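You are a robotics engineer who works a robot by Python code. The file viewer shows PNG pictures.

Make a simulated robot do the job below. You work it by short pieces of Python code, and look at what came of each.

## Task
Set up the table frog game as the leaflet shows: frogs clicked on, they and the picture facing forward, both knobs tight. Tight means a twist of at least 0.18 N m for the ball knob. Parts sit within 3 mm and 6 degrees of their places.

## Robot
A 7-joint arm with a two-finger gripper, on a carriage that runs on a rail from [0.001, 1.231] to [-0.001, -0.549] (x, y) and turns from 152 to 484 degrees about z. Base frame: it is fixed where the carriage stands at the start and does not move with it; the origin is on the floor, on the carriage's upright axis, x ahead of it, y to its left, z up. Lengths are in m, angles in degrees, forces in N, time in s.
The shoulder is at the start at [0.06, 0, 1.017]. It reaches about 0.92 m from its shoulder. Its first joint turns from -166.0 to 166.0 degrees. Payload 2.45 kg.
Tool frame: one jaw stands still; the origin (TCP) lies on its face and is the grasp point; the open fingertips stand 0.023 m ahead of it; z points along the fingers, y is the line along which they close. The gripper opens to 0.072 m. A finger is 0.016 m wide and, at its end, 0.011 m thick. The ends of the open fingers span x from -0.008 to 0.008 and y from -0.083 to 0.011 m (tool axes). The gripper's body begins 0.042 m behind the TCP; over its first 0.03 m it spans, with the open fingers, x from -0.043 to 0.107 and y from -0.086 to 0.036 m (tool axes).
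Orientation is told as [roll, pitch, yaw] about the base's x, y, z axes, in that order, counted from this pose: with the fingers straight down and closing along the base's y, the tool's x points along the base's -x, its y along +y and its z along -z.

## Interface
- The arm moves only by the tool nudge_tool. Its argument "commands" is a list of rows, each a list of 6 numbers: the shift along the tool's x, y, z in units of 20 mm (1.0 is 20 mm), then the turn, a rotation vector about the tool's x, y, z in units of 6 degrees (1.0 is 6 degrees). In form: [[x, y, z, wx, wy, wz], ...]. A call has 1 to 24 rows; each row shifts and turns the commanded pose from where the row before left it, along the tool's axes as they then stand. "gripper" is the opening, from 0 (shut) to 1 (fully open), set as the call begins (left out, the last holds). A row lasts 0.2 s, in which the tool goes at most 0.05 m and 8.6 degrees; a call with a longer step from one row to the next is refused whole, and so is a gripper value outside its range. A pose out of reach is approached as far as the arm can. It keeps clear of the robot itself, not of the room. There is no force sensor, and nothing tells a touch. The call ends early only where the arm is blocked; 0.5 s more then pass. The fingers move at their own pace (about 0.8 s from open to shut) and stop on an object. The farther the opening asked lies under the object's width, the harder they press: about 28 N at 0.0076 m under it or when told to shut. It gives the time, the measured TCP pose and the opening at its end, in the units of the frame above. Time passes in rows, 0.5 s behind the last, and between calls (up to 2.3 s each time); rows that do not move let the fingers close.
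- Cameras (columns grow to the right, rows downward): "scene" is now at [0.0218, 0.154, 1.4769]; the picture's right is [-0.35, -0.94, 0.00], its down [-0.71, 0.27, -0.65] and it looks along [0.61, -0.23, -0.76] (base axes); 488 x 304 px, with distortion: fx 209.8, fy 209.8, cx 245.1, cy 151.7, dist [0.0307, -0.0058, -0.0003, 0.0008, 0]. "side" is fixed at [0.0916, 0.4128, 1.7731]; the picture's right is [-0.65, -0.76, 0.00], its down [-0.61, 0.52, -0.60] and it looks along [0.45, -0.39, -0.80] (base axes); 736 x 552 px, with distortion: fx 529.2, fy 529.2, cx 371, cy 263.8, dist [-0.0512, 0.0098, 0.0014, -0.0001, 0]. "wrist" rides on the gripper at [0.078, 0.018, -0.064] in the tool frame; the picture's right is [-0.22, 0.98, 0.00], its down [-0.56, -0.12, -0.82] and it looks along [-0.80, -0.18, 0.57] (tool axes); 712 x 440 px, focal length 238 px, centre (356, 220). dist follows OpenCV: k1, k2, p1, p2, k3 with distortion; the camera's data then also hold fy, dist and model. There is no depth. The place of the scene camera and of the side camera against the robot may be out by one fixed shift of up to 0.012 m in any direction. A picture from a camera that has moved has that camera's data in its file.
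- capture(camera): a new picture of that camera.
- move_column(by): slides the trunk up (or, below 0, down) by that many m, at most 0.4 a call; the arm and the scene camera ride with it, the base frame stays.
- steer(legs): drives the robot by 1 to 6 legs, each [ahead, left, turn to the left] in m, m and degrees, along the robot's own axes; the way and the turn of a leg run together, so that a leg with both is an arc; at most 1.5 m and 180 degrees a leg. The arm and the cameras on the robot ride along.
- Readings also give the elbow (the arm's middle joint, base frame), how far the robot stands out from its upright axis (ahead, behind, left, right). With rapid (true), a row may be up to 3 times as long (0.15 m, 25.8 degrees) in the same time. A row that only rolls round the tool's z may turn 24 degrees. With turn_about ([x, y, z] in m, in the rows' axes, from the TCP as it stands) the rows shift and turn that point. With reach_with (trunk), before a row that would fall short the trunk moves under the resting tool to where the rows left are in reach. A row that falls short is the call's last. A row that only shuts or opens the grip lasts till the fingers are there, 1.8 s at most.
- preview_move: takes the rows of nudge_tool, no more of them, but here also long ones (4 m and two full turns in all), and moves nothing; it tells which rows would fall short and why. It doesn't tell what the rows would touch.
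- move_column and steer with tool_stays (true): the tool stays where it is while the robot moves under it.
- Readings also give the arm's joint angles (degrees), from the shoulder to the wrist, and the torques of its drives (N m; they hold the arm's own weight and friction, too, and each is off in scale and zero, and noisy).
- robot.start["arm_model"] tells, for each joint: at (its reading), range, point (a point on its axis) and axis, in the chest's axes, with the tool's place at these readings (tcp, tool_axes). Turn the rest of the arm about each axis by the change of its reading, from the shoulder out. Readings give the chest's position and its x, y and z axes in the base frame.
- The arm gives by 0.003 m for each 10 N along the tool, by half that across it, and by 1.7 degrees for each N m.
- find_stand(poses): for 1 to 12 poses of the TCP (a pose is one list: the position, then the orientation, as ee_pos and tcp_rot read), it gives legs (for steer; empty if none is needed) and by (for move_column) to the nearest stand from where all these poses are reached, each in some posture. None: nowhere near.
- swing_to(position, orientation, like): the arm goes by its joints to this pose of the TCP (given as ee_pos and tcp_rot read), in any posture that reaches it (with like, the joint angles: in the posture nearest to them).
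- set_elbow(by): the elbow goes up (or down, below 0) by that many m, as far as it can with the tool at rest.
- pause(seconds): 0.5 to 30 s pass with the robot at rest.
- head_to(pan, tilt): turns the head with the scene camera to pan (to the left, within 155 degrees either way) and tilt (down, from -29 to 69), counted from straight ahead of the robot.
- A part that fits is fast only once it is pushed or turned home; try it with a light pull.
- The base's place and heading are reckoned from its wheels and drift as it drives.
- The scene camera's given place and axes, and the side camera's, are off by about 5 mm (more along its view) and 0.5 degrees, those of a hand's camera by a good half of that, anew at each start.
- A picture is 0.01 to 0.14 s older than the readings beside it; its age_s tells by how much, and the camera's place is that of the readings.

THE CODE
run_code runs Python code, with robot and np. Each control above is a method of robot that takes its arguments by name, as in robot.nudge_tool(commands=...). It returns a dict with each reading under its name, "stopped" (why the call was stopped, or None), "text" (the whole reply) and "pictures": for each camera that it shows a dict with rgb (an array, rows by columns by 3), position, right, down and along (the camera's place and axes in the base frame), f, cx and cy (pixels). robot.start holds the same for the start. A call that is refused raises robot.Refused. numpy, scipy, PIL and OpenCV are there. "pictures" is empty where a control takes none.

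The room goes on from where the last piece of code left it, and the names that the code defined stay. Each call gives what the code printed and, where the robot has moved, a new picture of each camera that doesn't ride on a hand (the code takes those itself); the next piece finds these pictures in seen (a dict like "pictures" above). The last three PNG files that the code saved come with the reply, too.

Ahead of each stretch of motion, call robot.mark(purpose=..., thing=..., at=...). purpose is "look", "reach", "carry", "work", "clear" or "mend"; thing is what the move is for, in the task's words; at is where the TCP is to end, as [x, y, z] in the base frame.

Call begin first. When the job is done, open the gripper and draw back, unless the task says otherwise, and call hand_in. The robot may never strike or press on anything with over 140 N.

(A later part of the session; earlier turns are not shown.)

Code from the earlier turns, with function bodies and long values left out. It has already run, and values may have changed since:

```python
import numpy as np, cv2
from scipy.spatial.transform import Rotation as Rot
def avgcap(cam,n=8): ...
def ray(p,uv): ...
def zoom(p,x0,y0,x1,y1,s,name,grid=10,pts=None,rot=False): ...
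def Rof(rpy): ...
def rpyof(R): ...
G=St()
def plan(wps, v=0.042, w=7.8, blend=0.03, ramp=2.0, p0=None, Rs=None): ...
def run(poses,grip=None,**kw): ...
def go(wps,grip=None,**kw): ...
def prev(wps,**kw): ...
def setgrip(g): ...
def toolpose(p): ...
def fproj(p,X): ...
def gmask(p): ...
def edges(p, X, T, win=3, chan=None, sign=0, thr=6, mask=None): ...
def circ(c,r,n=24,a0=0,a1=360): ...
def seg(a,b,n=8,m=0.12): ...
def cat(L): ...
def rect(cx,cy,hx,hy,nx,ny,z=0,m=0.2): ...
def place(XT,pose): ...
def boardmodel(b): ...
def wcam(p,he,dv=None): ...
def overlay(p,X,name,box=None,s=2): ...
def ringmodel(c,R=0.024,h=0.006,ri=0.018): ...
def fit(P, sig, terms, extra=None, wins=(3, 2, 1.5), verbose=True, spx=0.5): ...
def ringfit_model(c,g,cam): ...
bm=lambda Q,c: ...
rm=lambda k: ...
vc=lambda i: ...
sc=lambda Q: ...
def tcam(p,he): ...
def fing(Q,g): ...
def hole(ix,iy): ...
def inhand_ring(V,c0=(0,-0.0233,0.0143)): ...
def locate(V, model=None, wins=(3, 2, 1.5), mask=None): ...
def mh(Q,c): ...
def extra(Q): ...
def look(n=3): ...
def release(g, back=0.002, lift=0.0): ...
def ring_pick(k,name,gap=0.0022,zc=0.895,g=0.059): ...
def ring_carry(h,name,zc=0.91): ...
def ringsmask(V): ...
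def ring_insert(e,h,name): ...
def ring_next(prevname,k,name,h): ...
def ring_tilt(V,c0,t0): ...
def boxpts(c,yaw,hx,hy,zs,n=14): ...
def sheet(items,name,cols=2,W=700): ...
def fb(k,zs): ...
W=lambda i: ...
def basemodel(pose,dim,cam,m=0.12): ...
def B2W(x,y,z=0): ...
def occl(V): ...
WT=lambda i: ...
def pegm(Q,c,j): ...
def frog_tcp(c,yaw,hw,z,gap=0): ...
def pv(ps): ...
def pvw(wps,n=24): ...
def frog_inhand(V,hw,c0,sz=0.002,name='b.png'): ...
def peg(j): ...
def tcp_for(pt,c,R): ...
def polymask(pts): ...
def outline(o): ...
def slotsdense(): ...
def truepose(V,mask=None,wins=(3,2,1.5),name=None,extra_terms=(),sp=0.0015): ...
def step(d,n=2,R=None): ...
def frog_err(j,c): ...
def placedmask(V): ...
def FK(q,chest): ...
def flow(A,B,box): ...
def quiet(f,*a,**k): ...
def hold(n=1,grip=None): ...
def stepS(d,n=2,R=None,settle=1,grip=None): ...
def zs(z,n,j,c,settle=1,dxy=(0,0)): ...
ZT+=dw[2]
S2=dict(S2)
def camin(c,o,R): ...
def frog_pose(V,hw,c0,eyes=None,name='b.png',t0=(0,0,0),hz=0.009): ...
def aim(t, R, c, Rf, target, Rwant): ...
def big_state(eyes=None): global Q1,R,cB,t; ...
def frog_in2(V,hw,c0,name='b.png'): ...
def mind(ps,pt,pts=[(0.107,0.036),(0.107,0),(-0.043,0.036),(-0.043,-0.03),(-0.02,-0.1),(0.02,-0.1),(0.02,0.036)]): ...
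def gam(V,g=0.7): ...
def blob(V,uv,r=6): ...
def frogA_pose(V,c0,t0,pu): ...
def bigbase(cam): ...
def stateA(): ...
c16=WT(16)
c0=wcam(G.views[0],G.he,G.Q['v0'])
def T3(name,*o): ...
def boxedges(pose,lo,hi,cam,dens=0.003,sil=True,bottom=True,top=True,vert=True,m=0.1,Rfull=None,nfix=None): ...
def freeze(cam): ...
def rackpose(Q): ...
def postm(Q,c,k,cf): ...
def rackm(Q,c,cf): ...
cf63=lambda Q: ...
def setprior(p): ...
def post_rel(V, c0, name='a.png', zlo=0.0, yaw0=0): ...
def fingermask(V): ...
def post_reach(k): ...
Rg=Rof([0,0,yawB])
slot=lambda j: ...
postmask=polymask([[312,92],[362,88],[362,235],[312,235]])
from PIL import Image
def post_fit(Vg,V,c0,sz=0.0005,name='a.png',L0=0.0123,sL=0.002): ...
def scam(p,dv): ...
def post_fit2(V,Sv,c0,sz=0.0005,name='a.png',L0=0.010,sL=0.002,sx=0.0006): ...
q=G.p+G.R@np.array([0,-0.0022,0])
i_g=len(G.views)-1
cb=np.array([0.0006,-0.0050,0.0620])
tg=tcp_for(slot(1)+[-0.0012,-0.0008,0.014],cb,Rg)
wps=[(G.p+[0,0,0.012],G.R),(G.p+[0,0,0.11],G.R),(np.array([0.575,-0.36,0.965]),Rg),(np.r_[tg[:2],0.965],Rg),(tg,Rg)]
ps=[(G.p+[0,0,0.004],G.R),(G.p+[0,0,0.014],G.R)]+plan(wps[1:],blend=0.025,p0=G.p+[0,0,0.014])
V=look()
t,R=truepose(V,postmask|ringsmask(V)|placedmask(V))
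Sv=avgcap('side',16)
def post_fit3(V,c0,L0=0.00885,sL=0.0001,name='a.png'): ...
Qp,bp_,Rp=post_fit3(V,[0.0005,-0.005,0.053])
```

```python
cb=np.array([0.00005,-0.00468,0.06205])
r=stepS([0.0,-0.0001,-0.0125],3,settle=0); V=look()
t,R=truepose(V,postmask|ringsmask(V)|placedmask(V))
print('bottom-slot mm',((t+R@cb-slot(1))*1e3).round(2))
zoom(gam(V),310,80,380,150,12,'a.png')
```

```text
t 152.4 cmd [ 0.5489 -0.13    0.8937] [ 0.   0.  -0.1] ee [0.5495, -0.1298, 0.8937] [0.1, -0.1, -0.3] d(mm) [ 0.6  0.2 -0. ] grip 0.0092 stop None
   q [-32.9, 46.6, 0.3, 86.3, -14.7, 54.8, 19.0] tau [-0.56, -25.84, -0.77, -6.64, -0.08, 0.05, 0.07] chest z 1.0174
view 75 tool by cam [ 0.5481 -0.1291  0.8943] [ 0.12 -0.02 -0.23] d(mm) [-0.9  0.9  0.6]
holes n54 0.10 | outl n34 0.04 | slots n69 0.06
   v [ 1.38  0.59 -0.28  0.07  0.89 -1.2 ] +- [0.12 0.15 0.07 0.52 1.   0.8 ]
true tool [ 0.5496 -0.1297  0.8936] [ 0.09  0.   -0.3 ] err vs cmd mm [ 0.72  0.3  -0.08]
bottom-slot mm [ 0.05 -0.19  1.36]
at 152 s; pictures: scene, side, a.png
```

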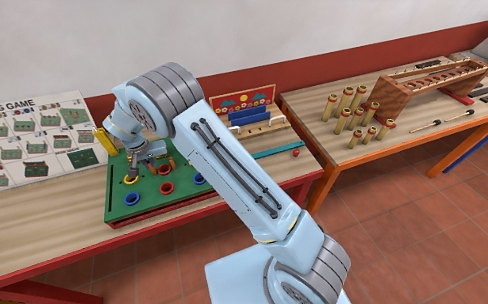

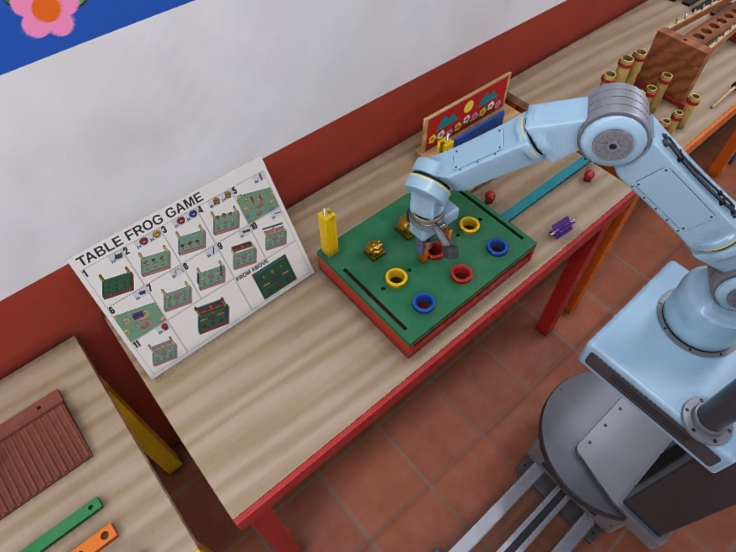

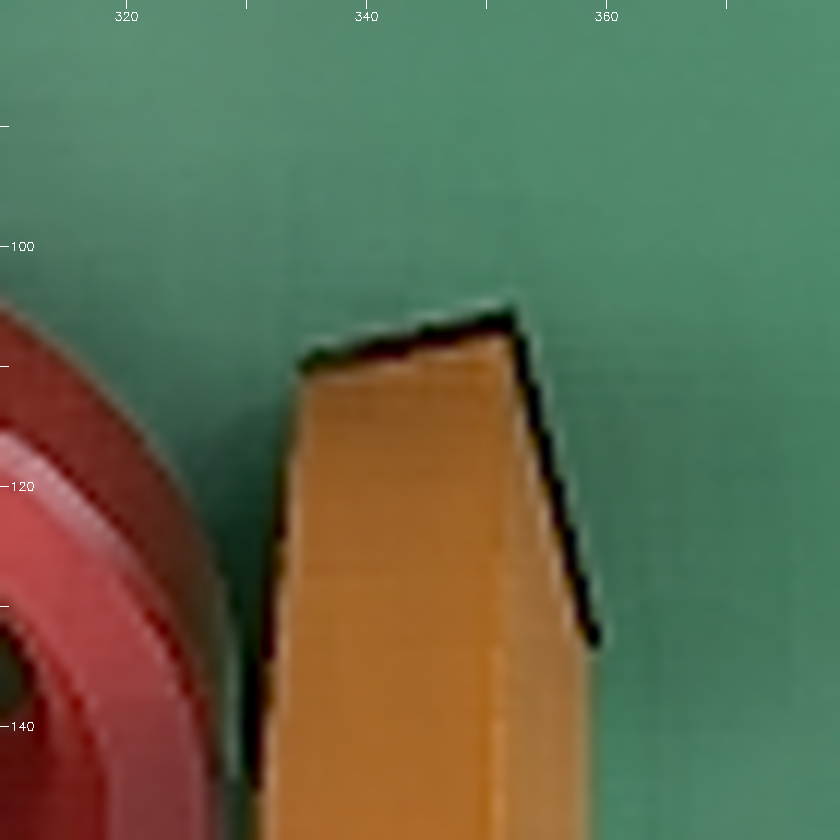

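```python
robot.mark(purpose='work',thing='orange fork post',at=list(map(float,G.p+[0,0,-0.0155])))
r=stepS([0.0,0.0001,-0.005],2,settle=0); V=look()
t,R=truepose(V,postmask|ringsmask(V)|placedmask(V))
e=t+R@cb-slot(1); print('bottom-slot mm',(e*1e3).round(2))
if e[2]<-0.002:
    r=stepS([0,0,-0.0143-e[2]],3,settle=0); V=look()
    t,R=truepose(V,postmask|ringsmask(V)|placedmask(V))
    e=t+R@cb-slot(1); print('bottom-slot mm',(e*1e3).round(2))
print(flow(G.views[74],V,(320,165,355,205)))
zoom(gam(V),310,80,380,210,7,'a.png')
```

```text
t 153.3 cmd [ 0.5489 -0.1299  0.8887] [ 0.   0.  -0.1] ee [0.5496, -0.1287, 0.8889] [0.2, -0.1, -0.3] d(mm) [0.7 1.2 0.2] grip 0.0092 stop None
   q [-32.9, 47.0, 0.3, 86.5, -14.5, 54.1, 19.2] tau [-0.55, -24.98, -0.86, -6.97, -0.06, 0.06, 0.08] chest z 1.0174
view 76 tool by cam [ 0.5497 -0.1294  0.8905] [ 0.13 -0.1  -0.22] d(mm) [0.8 0.6 1.8]
holes n53 0.08 | outl n33 0.04 | slots n69 0.06
   v [ 0.71  0.19 -0.02 -0.33  0.37 -1.06] +- [0.12 0.15 0.07 0.51 1.   0.81]
true tool [ 0.5496 -0.1298  0.8894] [ 0.11 -0.06 -0.29] err vs cmd mm [0.68 0.11 0.67]
bottom-slot mm [ 0.08 -0.24 -2.89]
t 154.2 cmd [ 0.5489 -0.1299  0.8773] [ 0.   0.  -0.1] ee [0.5489, -0.1298, 0.881] [0.3, -0.1, -0.3] d(mm) [-0.   0.1  3.7] grip 0.0092 stop None
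   q [-32.9, 47.9, 0.3, 86.6, -14.2, 52.9, 19.6] tau [-0.74, -21.71, -0.74, -5.37, -0.11, -0.11, 0.13] chest z 1.0177
view 77 tool by cam [ 0.5504 -0.1287  0.8802] [ 0.   -0.06 -0.22] d(mm) [1.5 1.2 2.9]
holes n51 0.11 | outl n32 0.05 | slots n66 0.07
   v [ 0.89  0.48  0.44 -0.07  0.03 -2.  ] +- [0.11 0.14 0.07 0.48 1.   0.82]
true tool [ 0.5498 -0.1297  0.88  ] [ 0.12 -0.06 -0.34] err vs cmd mm [0.85 0.25 2.75]
bottom-slot mm [  0.25  -0.1  -12.22]
[0.04 0.07]
at 154 s; pictures: scene, side, a.png
```

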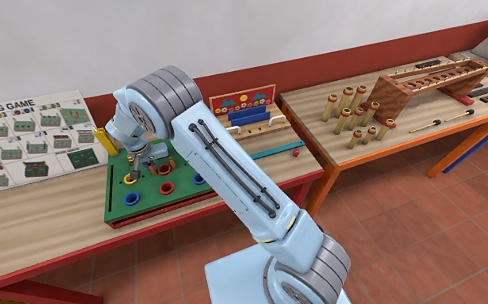

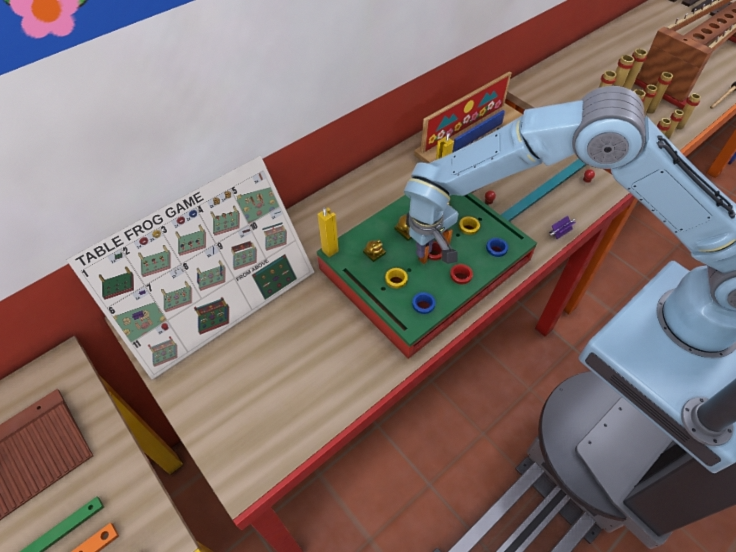

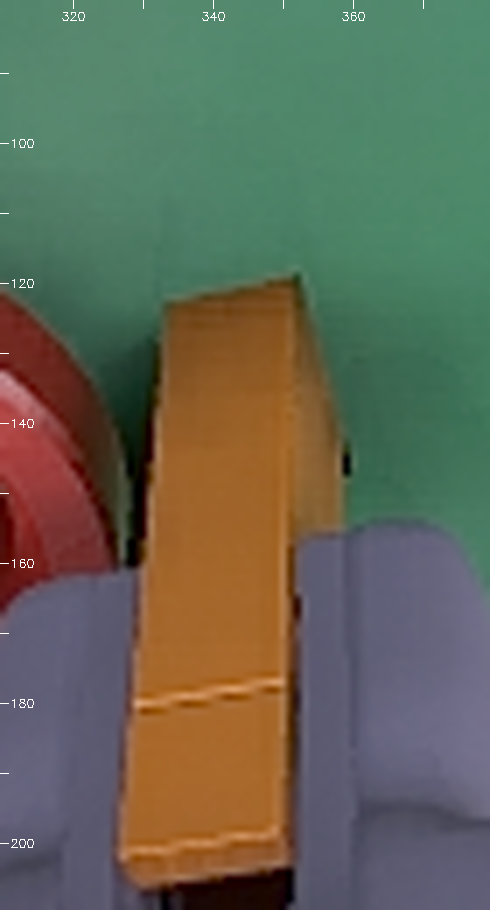

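```python
G.post2=(t+R@cb,t,R)
mc=np.array([0.4228,-0.5035,0.777]); L=[]
for i,v in enumerate(G.views):
    c=v.get('true') or wcam(v,G.he); uv=fproj(c,mc)[0]; d=(mc-c['position'])@c['along']
    if d>0.02 and -20<uv[0]<730 and -20<uv[1]<460 and not gmask(v)[int(np.clip(uv[1],0,439)),int(np.clip(uv[0],0,711))]: L.append((i,uv.round(),round(float(np.linalg.norm(mc-c['position'])),3)))
print(L)
Sv=avgcap('side',16)
for k in('position','right','down','along'): Sv[k]=S2[k]
uv=fproj(Sv,mc)[0]; zoom(gam(Sv),uv[0]-25,uv[1]-22,uv[0]+25,uv[1]+22,18,'a.png')
Sc=avgcap('scene',16); uv=fproj(Sc,mc)[0]; zoom(gam(Sc),uv[0]-25,uv[1]-22,uv[0]+25,uv[1]+22,18,'b.png')
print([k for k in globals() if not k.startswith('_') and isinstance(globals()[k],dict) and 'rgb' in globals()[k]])
```

```text
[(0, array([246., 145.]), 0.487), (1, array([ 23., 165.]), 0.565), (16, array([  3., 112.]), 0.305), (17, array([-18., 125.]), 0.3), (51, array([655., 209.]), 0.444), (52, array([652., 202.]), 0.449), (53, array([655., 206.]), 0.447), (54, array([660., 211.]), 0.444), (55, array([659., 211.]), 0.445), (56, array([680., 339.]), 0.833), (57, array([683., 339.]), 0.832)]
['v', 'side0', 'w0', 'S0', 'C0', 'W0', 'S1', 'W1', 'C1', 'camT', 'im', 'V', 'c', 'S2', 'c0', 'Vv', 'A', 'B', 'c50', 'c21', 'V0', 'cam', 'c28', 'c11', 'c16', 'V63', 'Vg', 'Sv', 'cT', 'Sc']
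at 154 s; pictures: a.png, b.png
```

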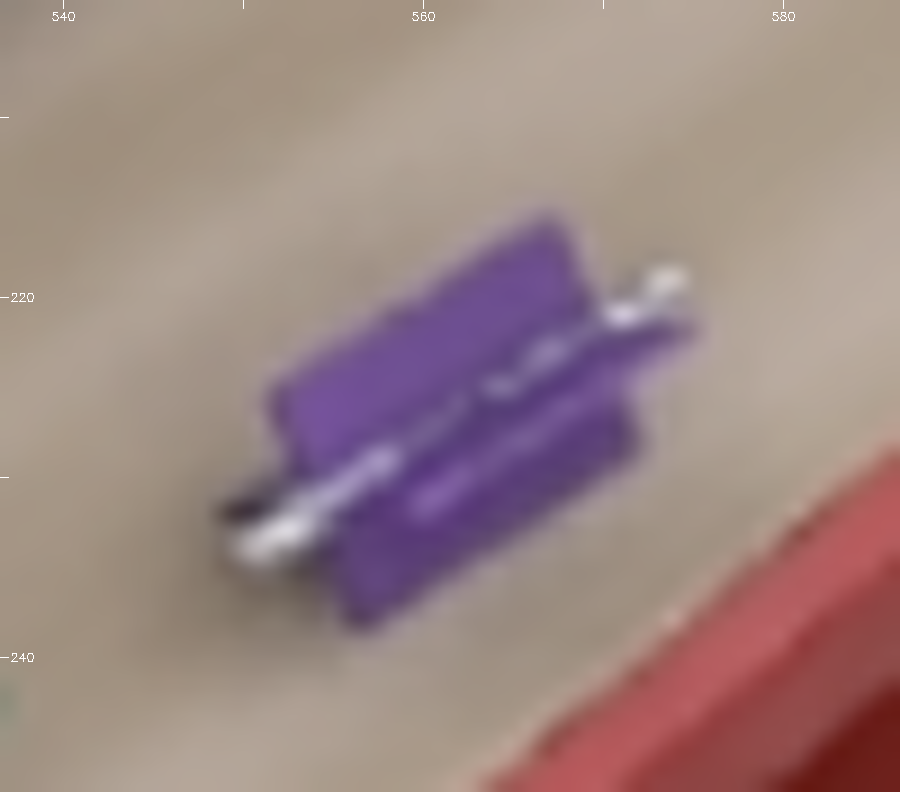

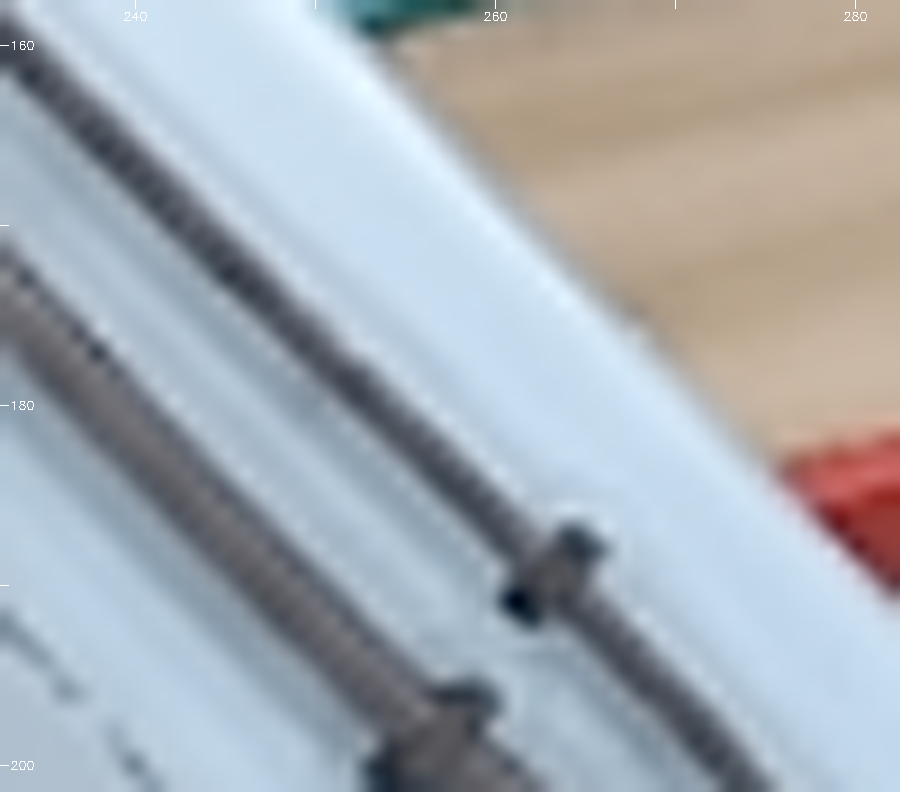

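```python
ims=[]
for i in (0,16,51,54):
    v=G.views[i]; c=v.get('true') or wcam(v,G.he); uv=fproj(c,mc)[0]; x0=int(np.clip(uv[0]-35,0,712-70)); y0=int(uv[1]-30)
    ims.append(zoom(gam(v),x0,y0,x0+70,y0+60,10,'a.png'))
Image.fromarray(np.vstack([np.hstack(ims[:2]),np.hstack(ims[2:])])).save('a.png')
zoom(gam(V),185,110,275,215,10,'b.png')
v=G.views[74]; zoom(gam(v),530,215,712,420,6,'c.png',rot=True,grid=0)
```

```text
at 154 s; pictures: a.png, b.png, c.png
```

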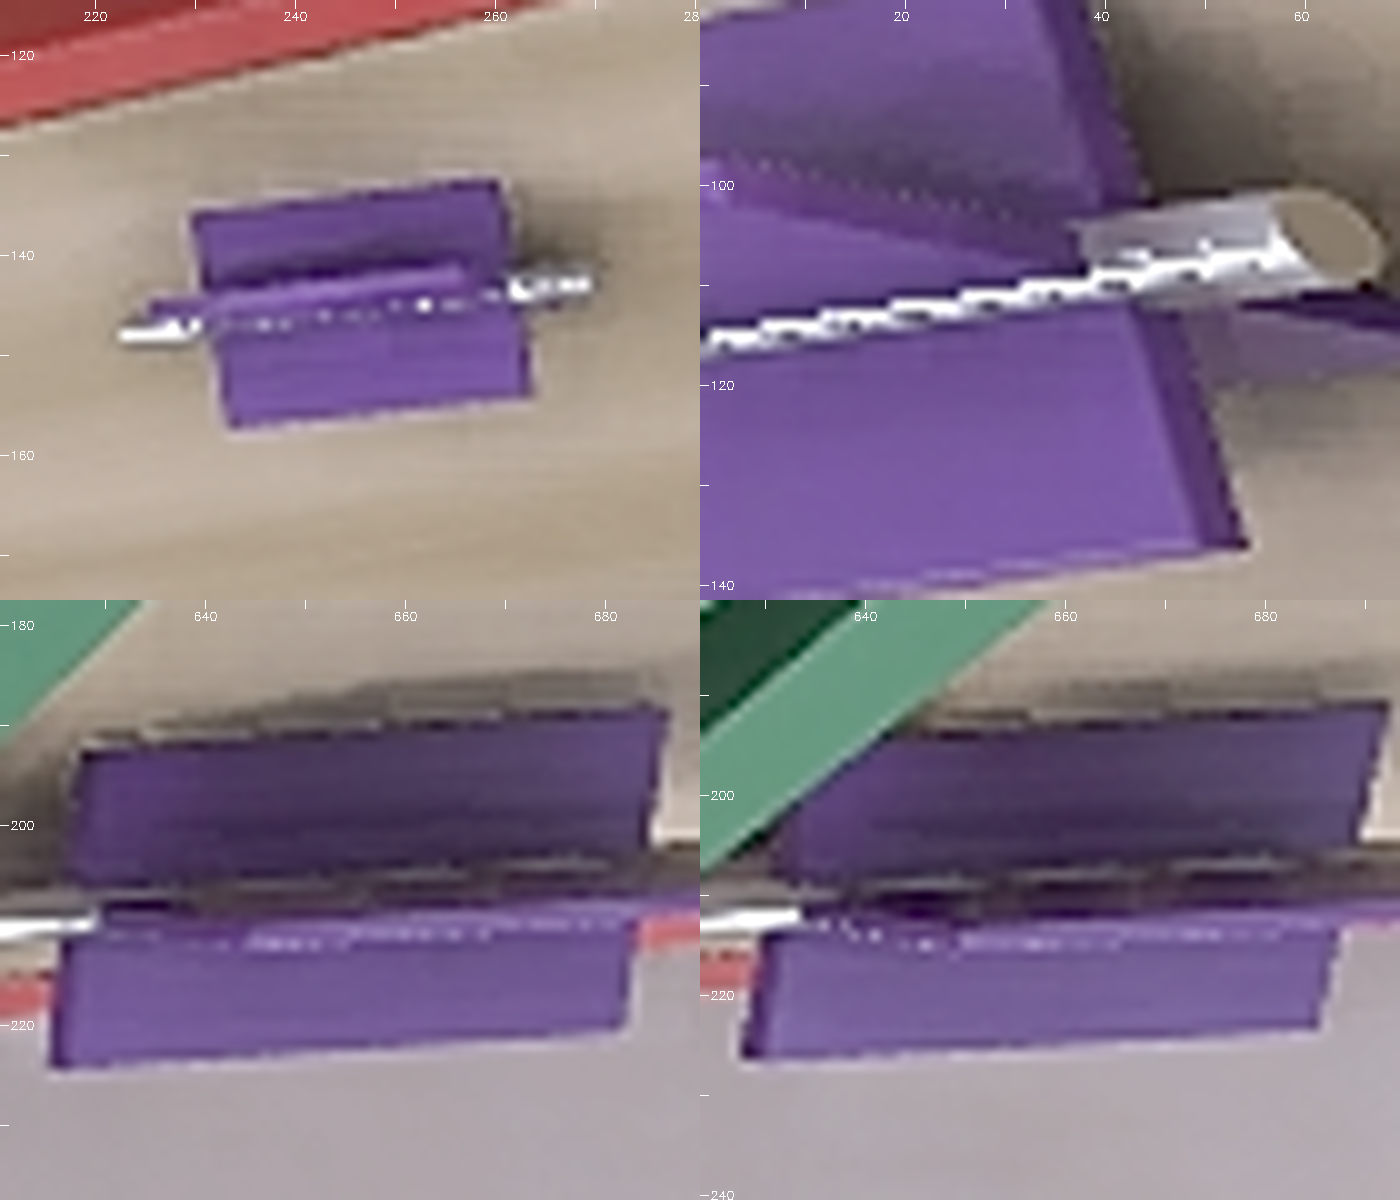

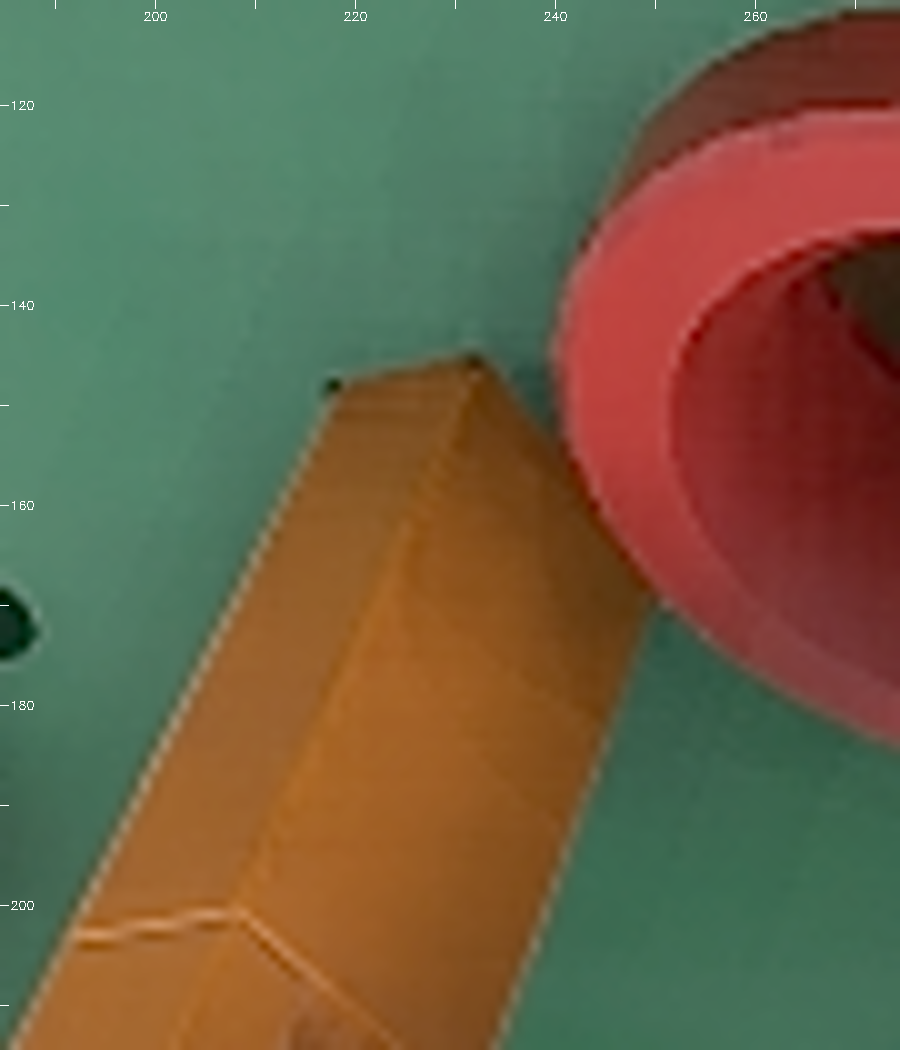

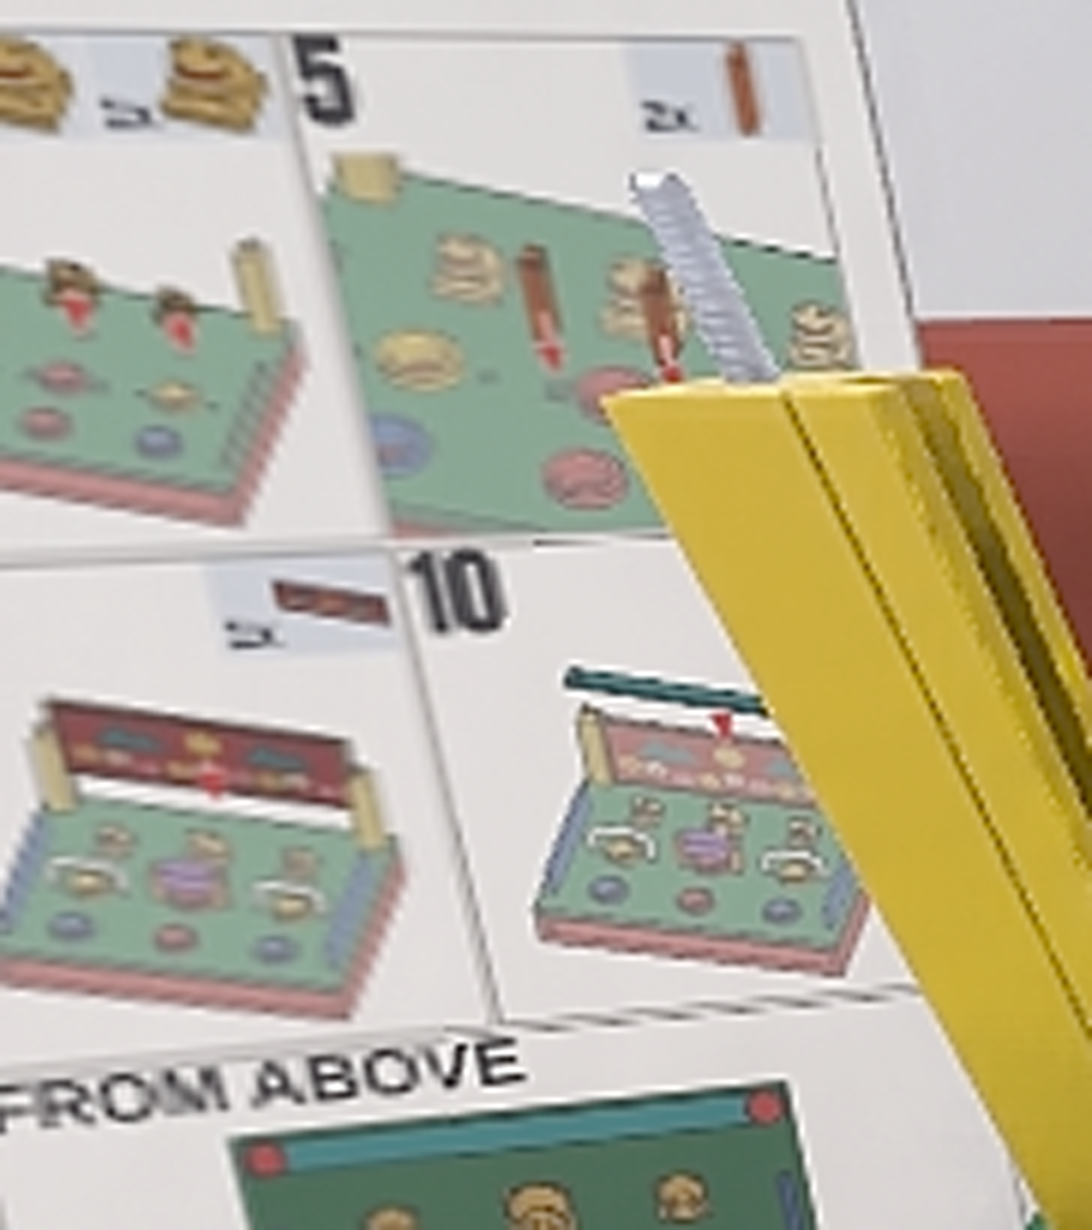

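```python
def millR(yaw,roll,pitch=0):
    # local y = axle
    return Rot.from_euler('z',yaw).as_matrix()@Rot.from_euler('x',pitch).as_matrix()@Rot.from_euler('y',roll).as_matrix()
def occl(Xl,cl,boxes,eps=0.0003):
    # visibility of local points from local camera position against axis-aligned boxes
    vis=np.ones(len(Xl),bool); d=cl-Xl
    for lo,hi in boxes:
        lo=np.array(lo)+eps; hi=np.array(hi)-eps
        with np.errstate(divide='ignore',invalid='ignore'):
            t0=(lo-Xl)/d; t1=(hi-Xl)/d
        tn=np.nanmax(np.minimum(t0,t1),1); tf=np.nanmin(np.maximum(t0,t1),1); vis&=~((tn<tf)&(tf>0)&(tn<1))
    return vis
def cylsil(a,b,r,cam,n=6,m=0.15):
    a=np.array(a,float); b=np.array(b,float); d=(b-a)/np.linalg.norm(b-a); v=np.array(cam)-a; v-=d*(v@d); D=np.linalg.norm(v); v/=D; w=np.cross(d,v); s=r/D; cc=np.sqrt(1-s*s)
    return [seg(a+r*(s*v+k*cc*w),b+r*(s*v+k*cc*w),n,m) for k in(1,-1)]
def millm(c,Rm,md,cam,fix=None):
    a,hl,th,ha,ra=md; cl=Rm.T@(np.array(cam['position'])-c); B=[([-a,-hl,-th],[a,hl,th]),([-th,-hl,-a],[th,hl,a])]; cc={'position':cl}
    XT=cat([boxedges(np.zeros(4),lo,hi,cc,nfix=(12 if i==0 else 1,10,1 if i==0 else 12),m=0.05) for i,(lo,hi) in enumerate(B)]+cylsil([0,hl,0],[0,ha,0],ra,cl,4,0.25)+cylsil([0,-hl,0],[0,-ha,0],ra,cl,4,0.25))
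    if fix is None: fix=occl(XT[0],cl,B)&(np.hypot(XT[0][:,0],XT[0][:,2])>0.006)|(occl(XT[0],cl,B)&(np.abs(XT[0][:,1])>hl+0.001)); return fix
    return XT[0][fix]@Rm.T+c,XT[1][fix]@Rm.T
cams=[c0,c16,G.views[51].get('true') or W(51),Sv]
P={'c':[0.4228,-0.5035,0.7765],'y':[-0.13],'r':[np.pi/4],'md':[0.020,0.029,0.0015,0.043,0.003]}
fx=[millm(np.array(P['c']),millR(P['y'][0],P['r'][0]),P['md'],c) for c in cams]
sheet([(c,millm(np.array(P['c']),millR(P['y'][0],P['r'][0]),P['md'],c,f)[0]) for c,f in zip(cams,fx)],'a.png')
zoom(gam(V),165,180,255,270,10,'b.png')
print(G.r["joints allow a turn about the tool's z of"])
```

```text
[250.0, -220.0]
at 154 s; pictures: a.png, b.png
```

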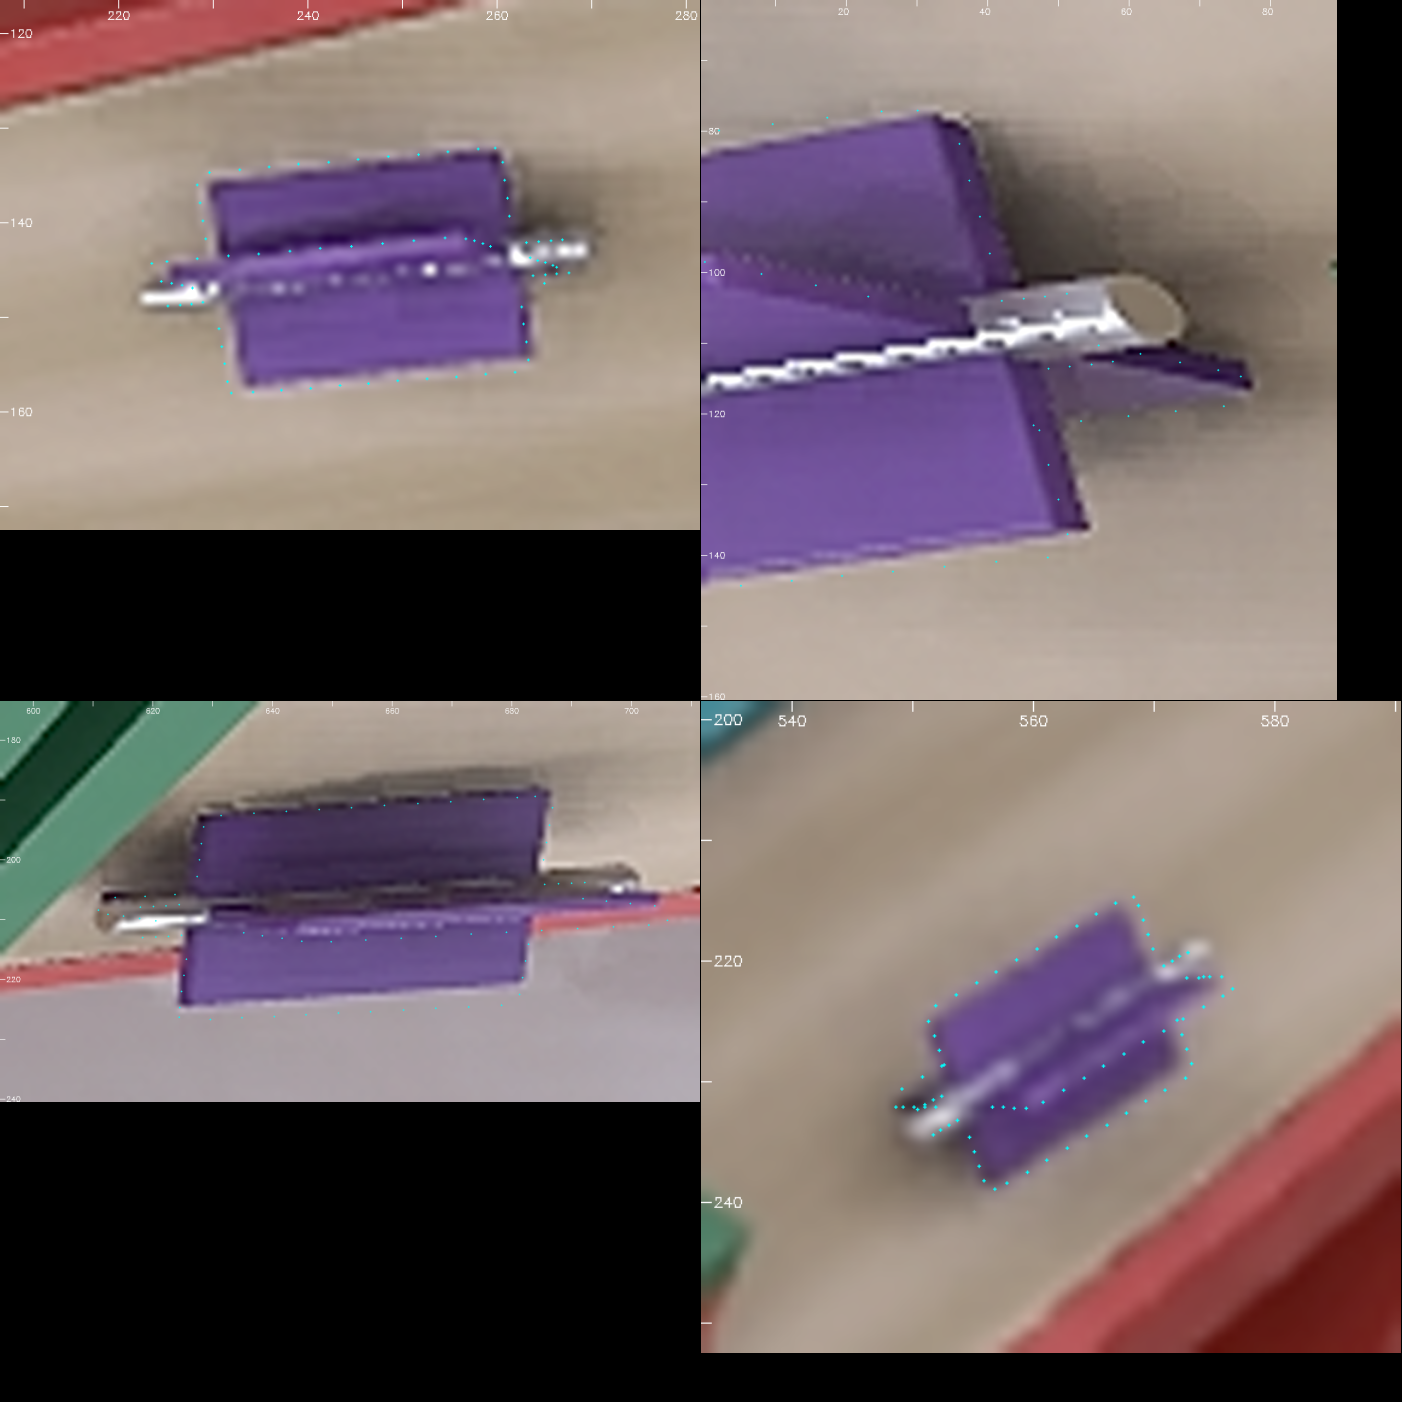

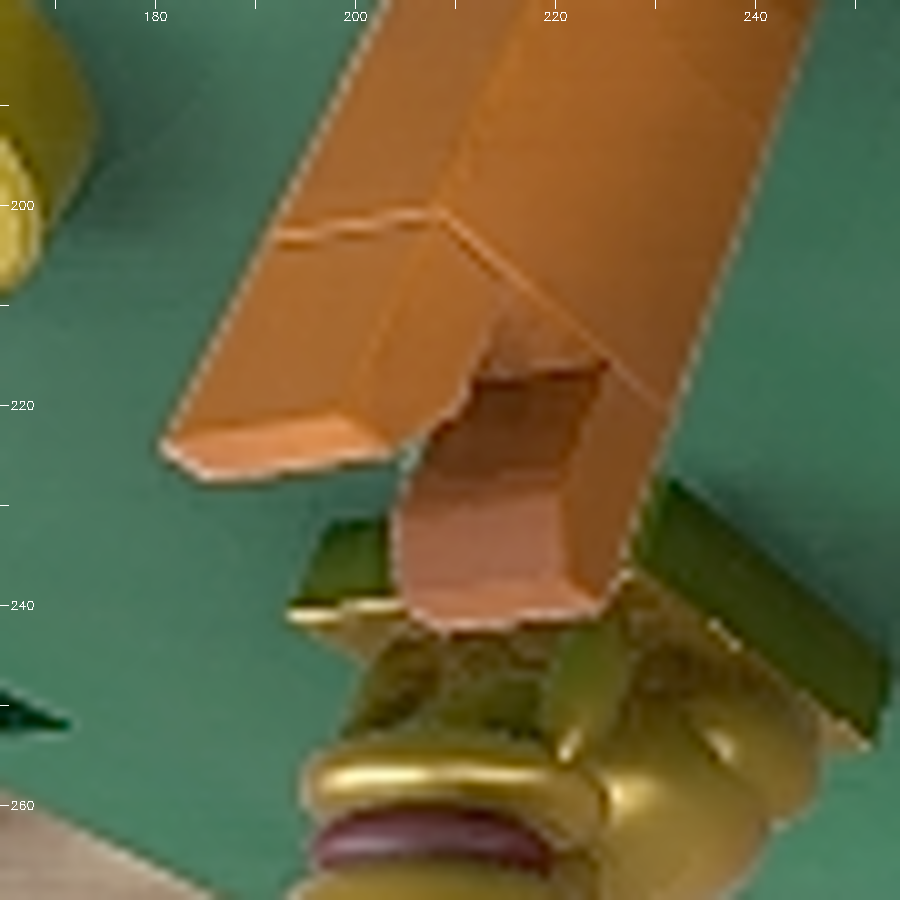

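```python
def mkterm(c,f,k): 
    def cf(Q):
        q=dict(c); q['cx']=c['cx']+Q['d'][2*k]; q['cy']=c['cy']+Q['d'][2*k+1]; return q
    return (cf,lambda Q,cc:millm(Q['c'],millR(Q['y'][0],Q['r'][0]),Q['md'],c,f),dict(name=str(k)))
P['d']=np.zeros(8); P['md']=[0.0185,0.029,0.0015,0.043,0.003]; P['c']=[0.4228,-0.5025,0.775]
terms=[mkterm(c,f,k) for k,(c,f) in enumerate(zip(cams,fx))]
QM=fit(P,{'c':(P['c'],0.003),'y':(P['y'],0.05),'r':(P['r'],0.01),'md':(P['md'],[.002,.002,.0005,.0001,.0005]),'d':(0,0.7)},terms,extra=lambda Q:[(Q['c'][2]-ZT-(Q['md'][0]+Q['md'][2])*np.sqrt(.5))/0.0003],wins=(3,2,1.5))
sheet([(t[0](QM),t[1](QM,0)[0]) for t in terms],'a.png')
cT=V['true']
def ony(c,uv,y): d=ray(c,uv); o=c['position']; return o+d*(y-o[1])/d[1]
def onx(c,uv,x): d=ray(c,uv); o=c['position']; return o+d*(x-o[0])/d[0]
for uv in[(208,200.3),(215,206.5),(225,215),(231,220.5),(211,219),(220.3,227),(203.5,224),(198.8,220.5),(220.5,237),(224.5,240.3)]: print(uv,((ony(cT,uv,slot(-1)[1]+0.0053)-slot(-1))*1e3).round(1))
```

```text
0 n67 0.14 | 1 n37 0.16 | 2 n61 0.18 | 3 n63 0.10
   c [ 424.02 -502.93  774.97] +- [0.28 0.47 0.27]
   y [-93.46] +- [3.5]
   r [785.76] +- [4.47]
   md [18.77 28.89  1.28 43.    2.84] +- [0.08 0.15 0.12 0.1  0.11]
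   d [ -24.86 -271.07  123.06 -364.8   250.3  -274.13  157.67    7.78] +- [263.04 180.15 606.86 444.64 500.16 268.48 176.21 148.81]
(208, 200.3) [-9.1  5.3 41.7]
(215, 206.5) [-4.2  5.3 41.8]
(225, 215) [ 3.3  5.3 41.8]
(231, 220.5) [ 8.3  5.3 42. ]
(211, 219) [-3.6  5.3 49. ]
(220.3, 227) [ 3.2  5.3 49.4]
(203.5, 224) [-6.2  5.3 53.7]
(198.8, 220.5) [-9.2  5.3 53.7]
(220.5, 237) [ 5.5  5.3 54. ]
(224.5, 240.3) [ 8.6  5.3 54.1]
at 154 s; pictures: a.png
```

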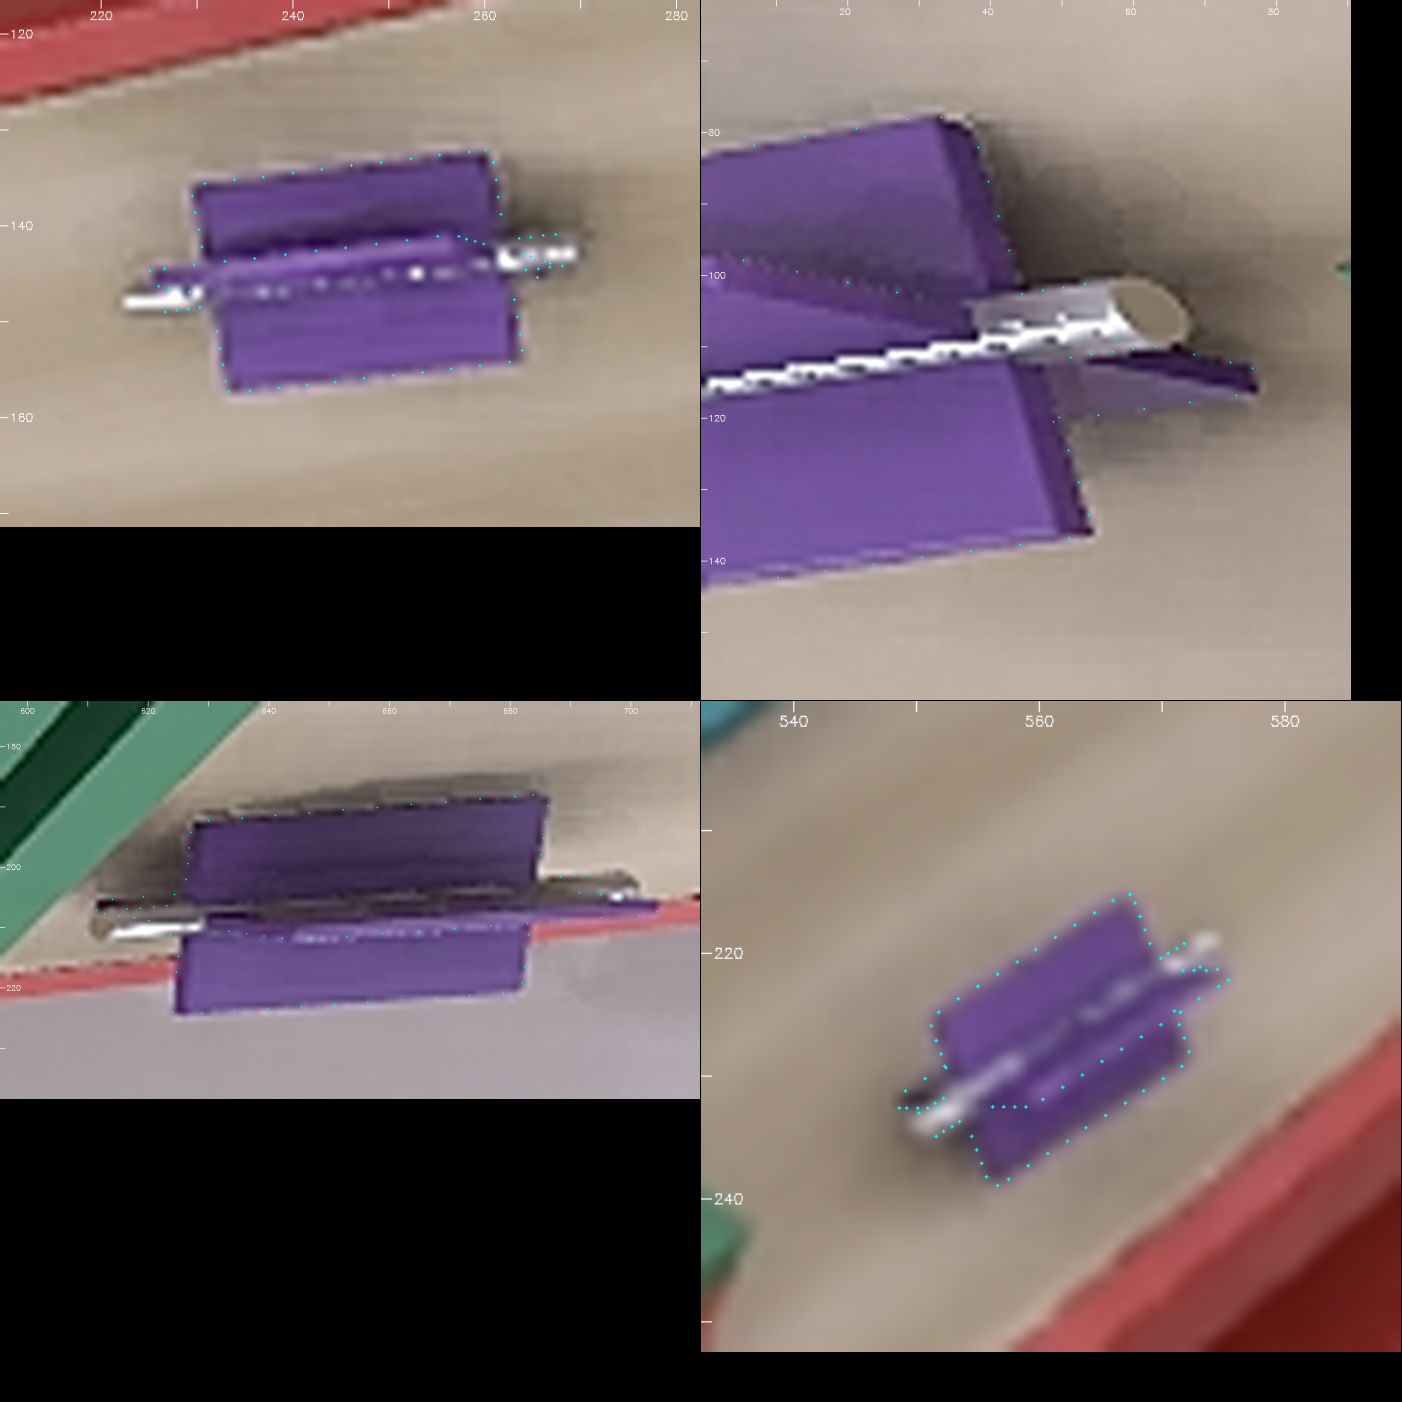

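```python
G.boxes.append((0,0.036,0.010,0.006,0,0.056))
Rm=Rof([0,0,90+np.degrees(QM['y'][0])]); md=np.array([0.019,0.029,0.0014,0.043,0.003]); mc=QM['c'].copy()
tg=np.r_[mc[:2],ZT+0.0262]+Rm@np.array([0,0.0145+0.005,0])
p0=G.p+G.R@np.array([0,0.003,-0.002])
wps=[(p0+[0,0,0.055],G.R),(np.array([0.44,-0.40,0.925]),Rof([0,0,70])),(tg+[0,0,0.07],Rm),(tg+[0,0,0.006],Rm)]
ps=plan(wps,blend=0.02,p0=p0); print(len(ps),np.array([np.r_[p,rpyof(R_)[2]] for p,R_ in ps]).round(3).tolist()); pv(ps)
```

```text
17 [[0.549, -0.127, 0.89, -0.094], [0.549, -0.127, 0.917, -0.094], [0.542, -0.145, 0.934, 4.487], [0.53, -0.175, 0.933, 12.32], [0.517, -0.206, 0.932, 20.152], [0.505, -0.236, 0.931, 27.985], [0.493, -0.267, 0.93, 35.818], [0.481, -0.297, 0.928, 43.65], [0.469, -0.328, 0.927, 51.483], [0.457, -0.358, 0.926, 59.315], [0.445, -0.389, 0.925, 67.148], [0.433, -0.421, 0.911, 73.097], [0.421, -0.455, 0.888, 77.967], [0.409, -0.488, 0.865, 82.836], [0.405, -0.501, 0.831, 84.645], [0.405, -0.501, 0.804, 84.645], [0.405, -0.501, 0.793, 84.645]]
every row is in reach
at 154 s; pictures: scene, side
```

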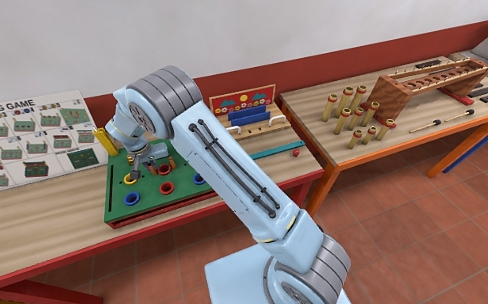

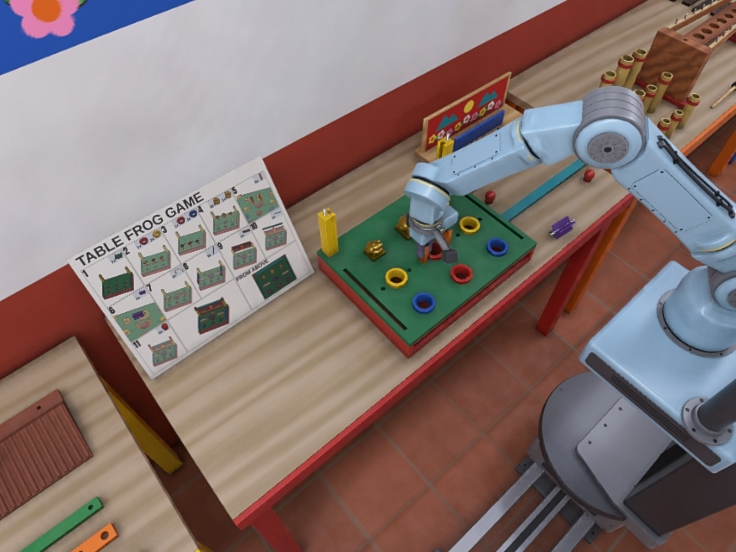

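```python
robot.mark(purpose='clear',thing='orange fork post',at=list(map(float,p0+[0,0,0.055])))
release(0.040,back=0.003,lift=0.002)
robot.mark(purpose='reach',thing='purple mill',at=list(map(float,tg)))
r=run(ps); V=look(); i_pre=len(G.views)-1
def mill_rel(V,c0,yaw0=0,name='a.png',sz=0.001,mask=None,wins=(5,3,1.5),roll0=0,sr=0.01):
    cam=tcam(V,G.he); Rb=Rot.from_euler('z',np.pi/2).as_matrix()
    Rf=lambda Q:Rot.from_rotvec(Q['t']).as_matrix()@Rb@millR(0,np.pi/4)
    P={'c':np.array(c0),'t':[roll0,0,yaw0]}; f=millm(P['c'],Rf(P),md,cam)
    Q=fit(P,{'c':(c0,[0.003,0.003,sz]),'t':([roll0,0,yaw0],[sr,0.01,0.05])},[(lambda Q:cam,lambda Q,c:millm(Q['c'],Rf(Q),md,cam,f),dict(mask=gmask(V) if mask is None else mask))],wins=wins,spx=0.3)
    if name: overlay(cam,millm(Q['c'],Rf(Q),md,cam,f)[0],name,'auto')
    return Q
c_=G.R.T@(mc-G.p); print(c_)
Q=mill_rel(V,c_)
Image.fromarray(gam(V)).resize((1424,880),Image.LANCZOS).save('b.png')
```

```text
t 154.9 cmd [ 0.5489 -0.1269  0.8793] [ 0.   0.  -0.1] ee [0.5508, -0.1264, 0.8795] [0.2, -0.1, -0.3] d(mm) [1.9 0.5 0.2] grip 0.0403 stop None
   q [-33.2, 48.0, 0.3, 86.1, -14.3, 53.2, 19.8] tau [-0.33, -25.35, -1.06, -6.79, -0.14, 0.1, 0.12] chest z 1.0175
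t 158.8 cmd [ 0.4046 -0.5011  0.7931] [ 0.   0.  84.6] ee [0.4047, -0.5005, 0.7926] [0.0, 0.1, 84.5] d(mm) [ 0.1  0.6 -0.5] grip 0.0403 stop None
   q [10.3, 41.4, 2.3, 136.2, -34.9, 3.2, -59.8] tau [-1.17, -18.97, -0.62, -2.06, 0.11, -0.13, 0.12] chest z 1.0176
view 78 tool by cam [ 0.4038 -0.5     0.7933] [-0.16 -0.02 84.57] d(mm) [-0.8  1.1  0.2]
[-0.         -0.0195      0.01813053]
 n54 0.15
   c [ -0.02 -19.88  18.31] +- [0.13 0.08 0.16]
   t [ 0.52  0.66 -0.59] +- [2.49 2.74 1.81]
at 159 s; pictures: scene, side, a.png, b.png
```

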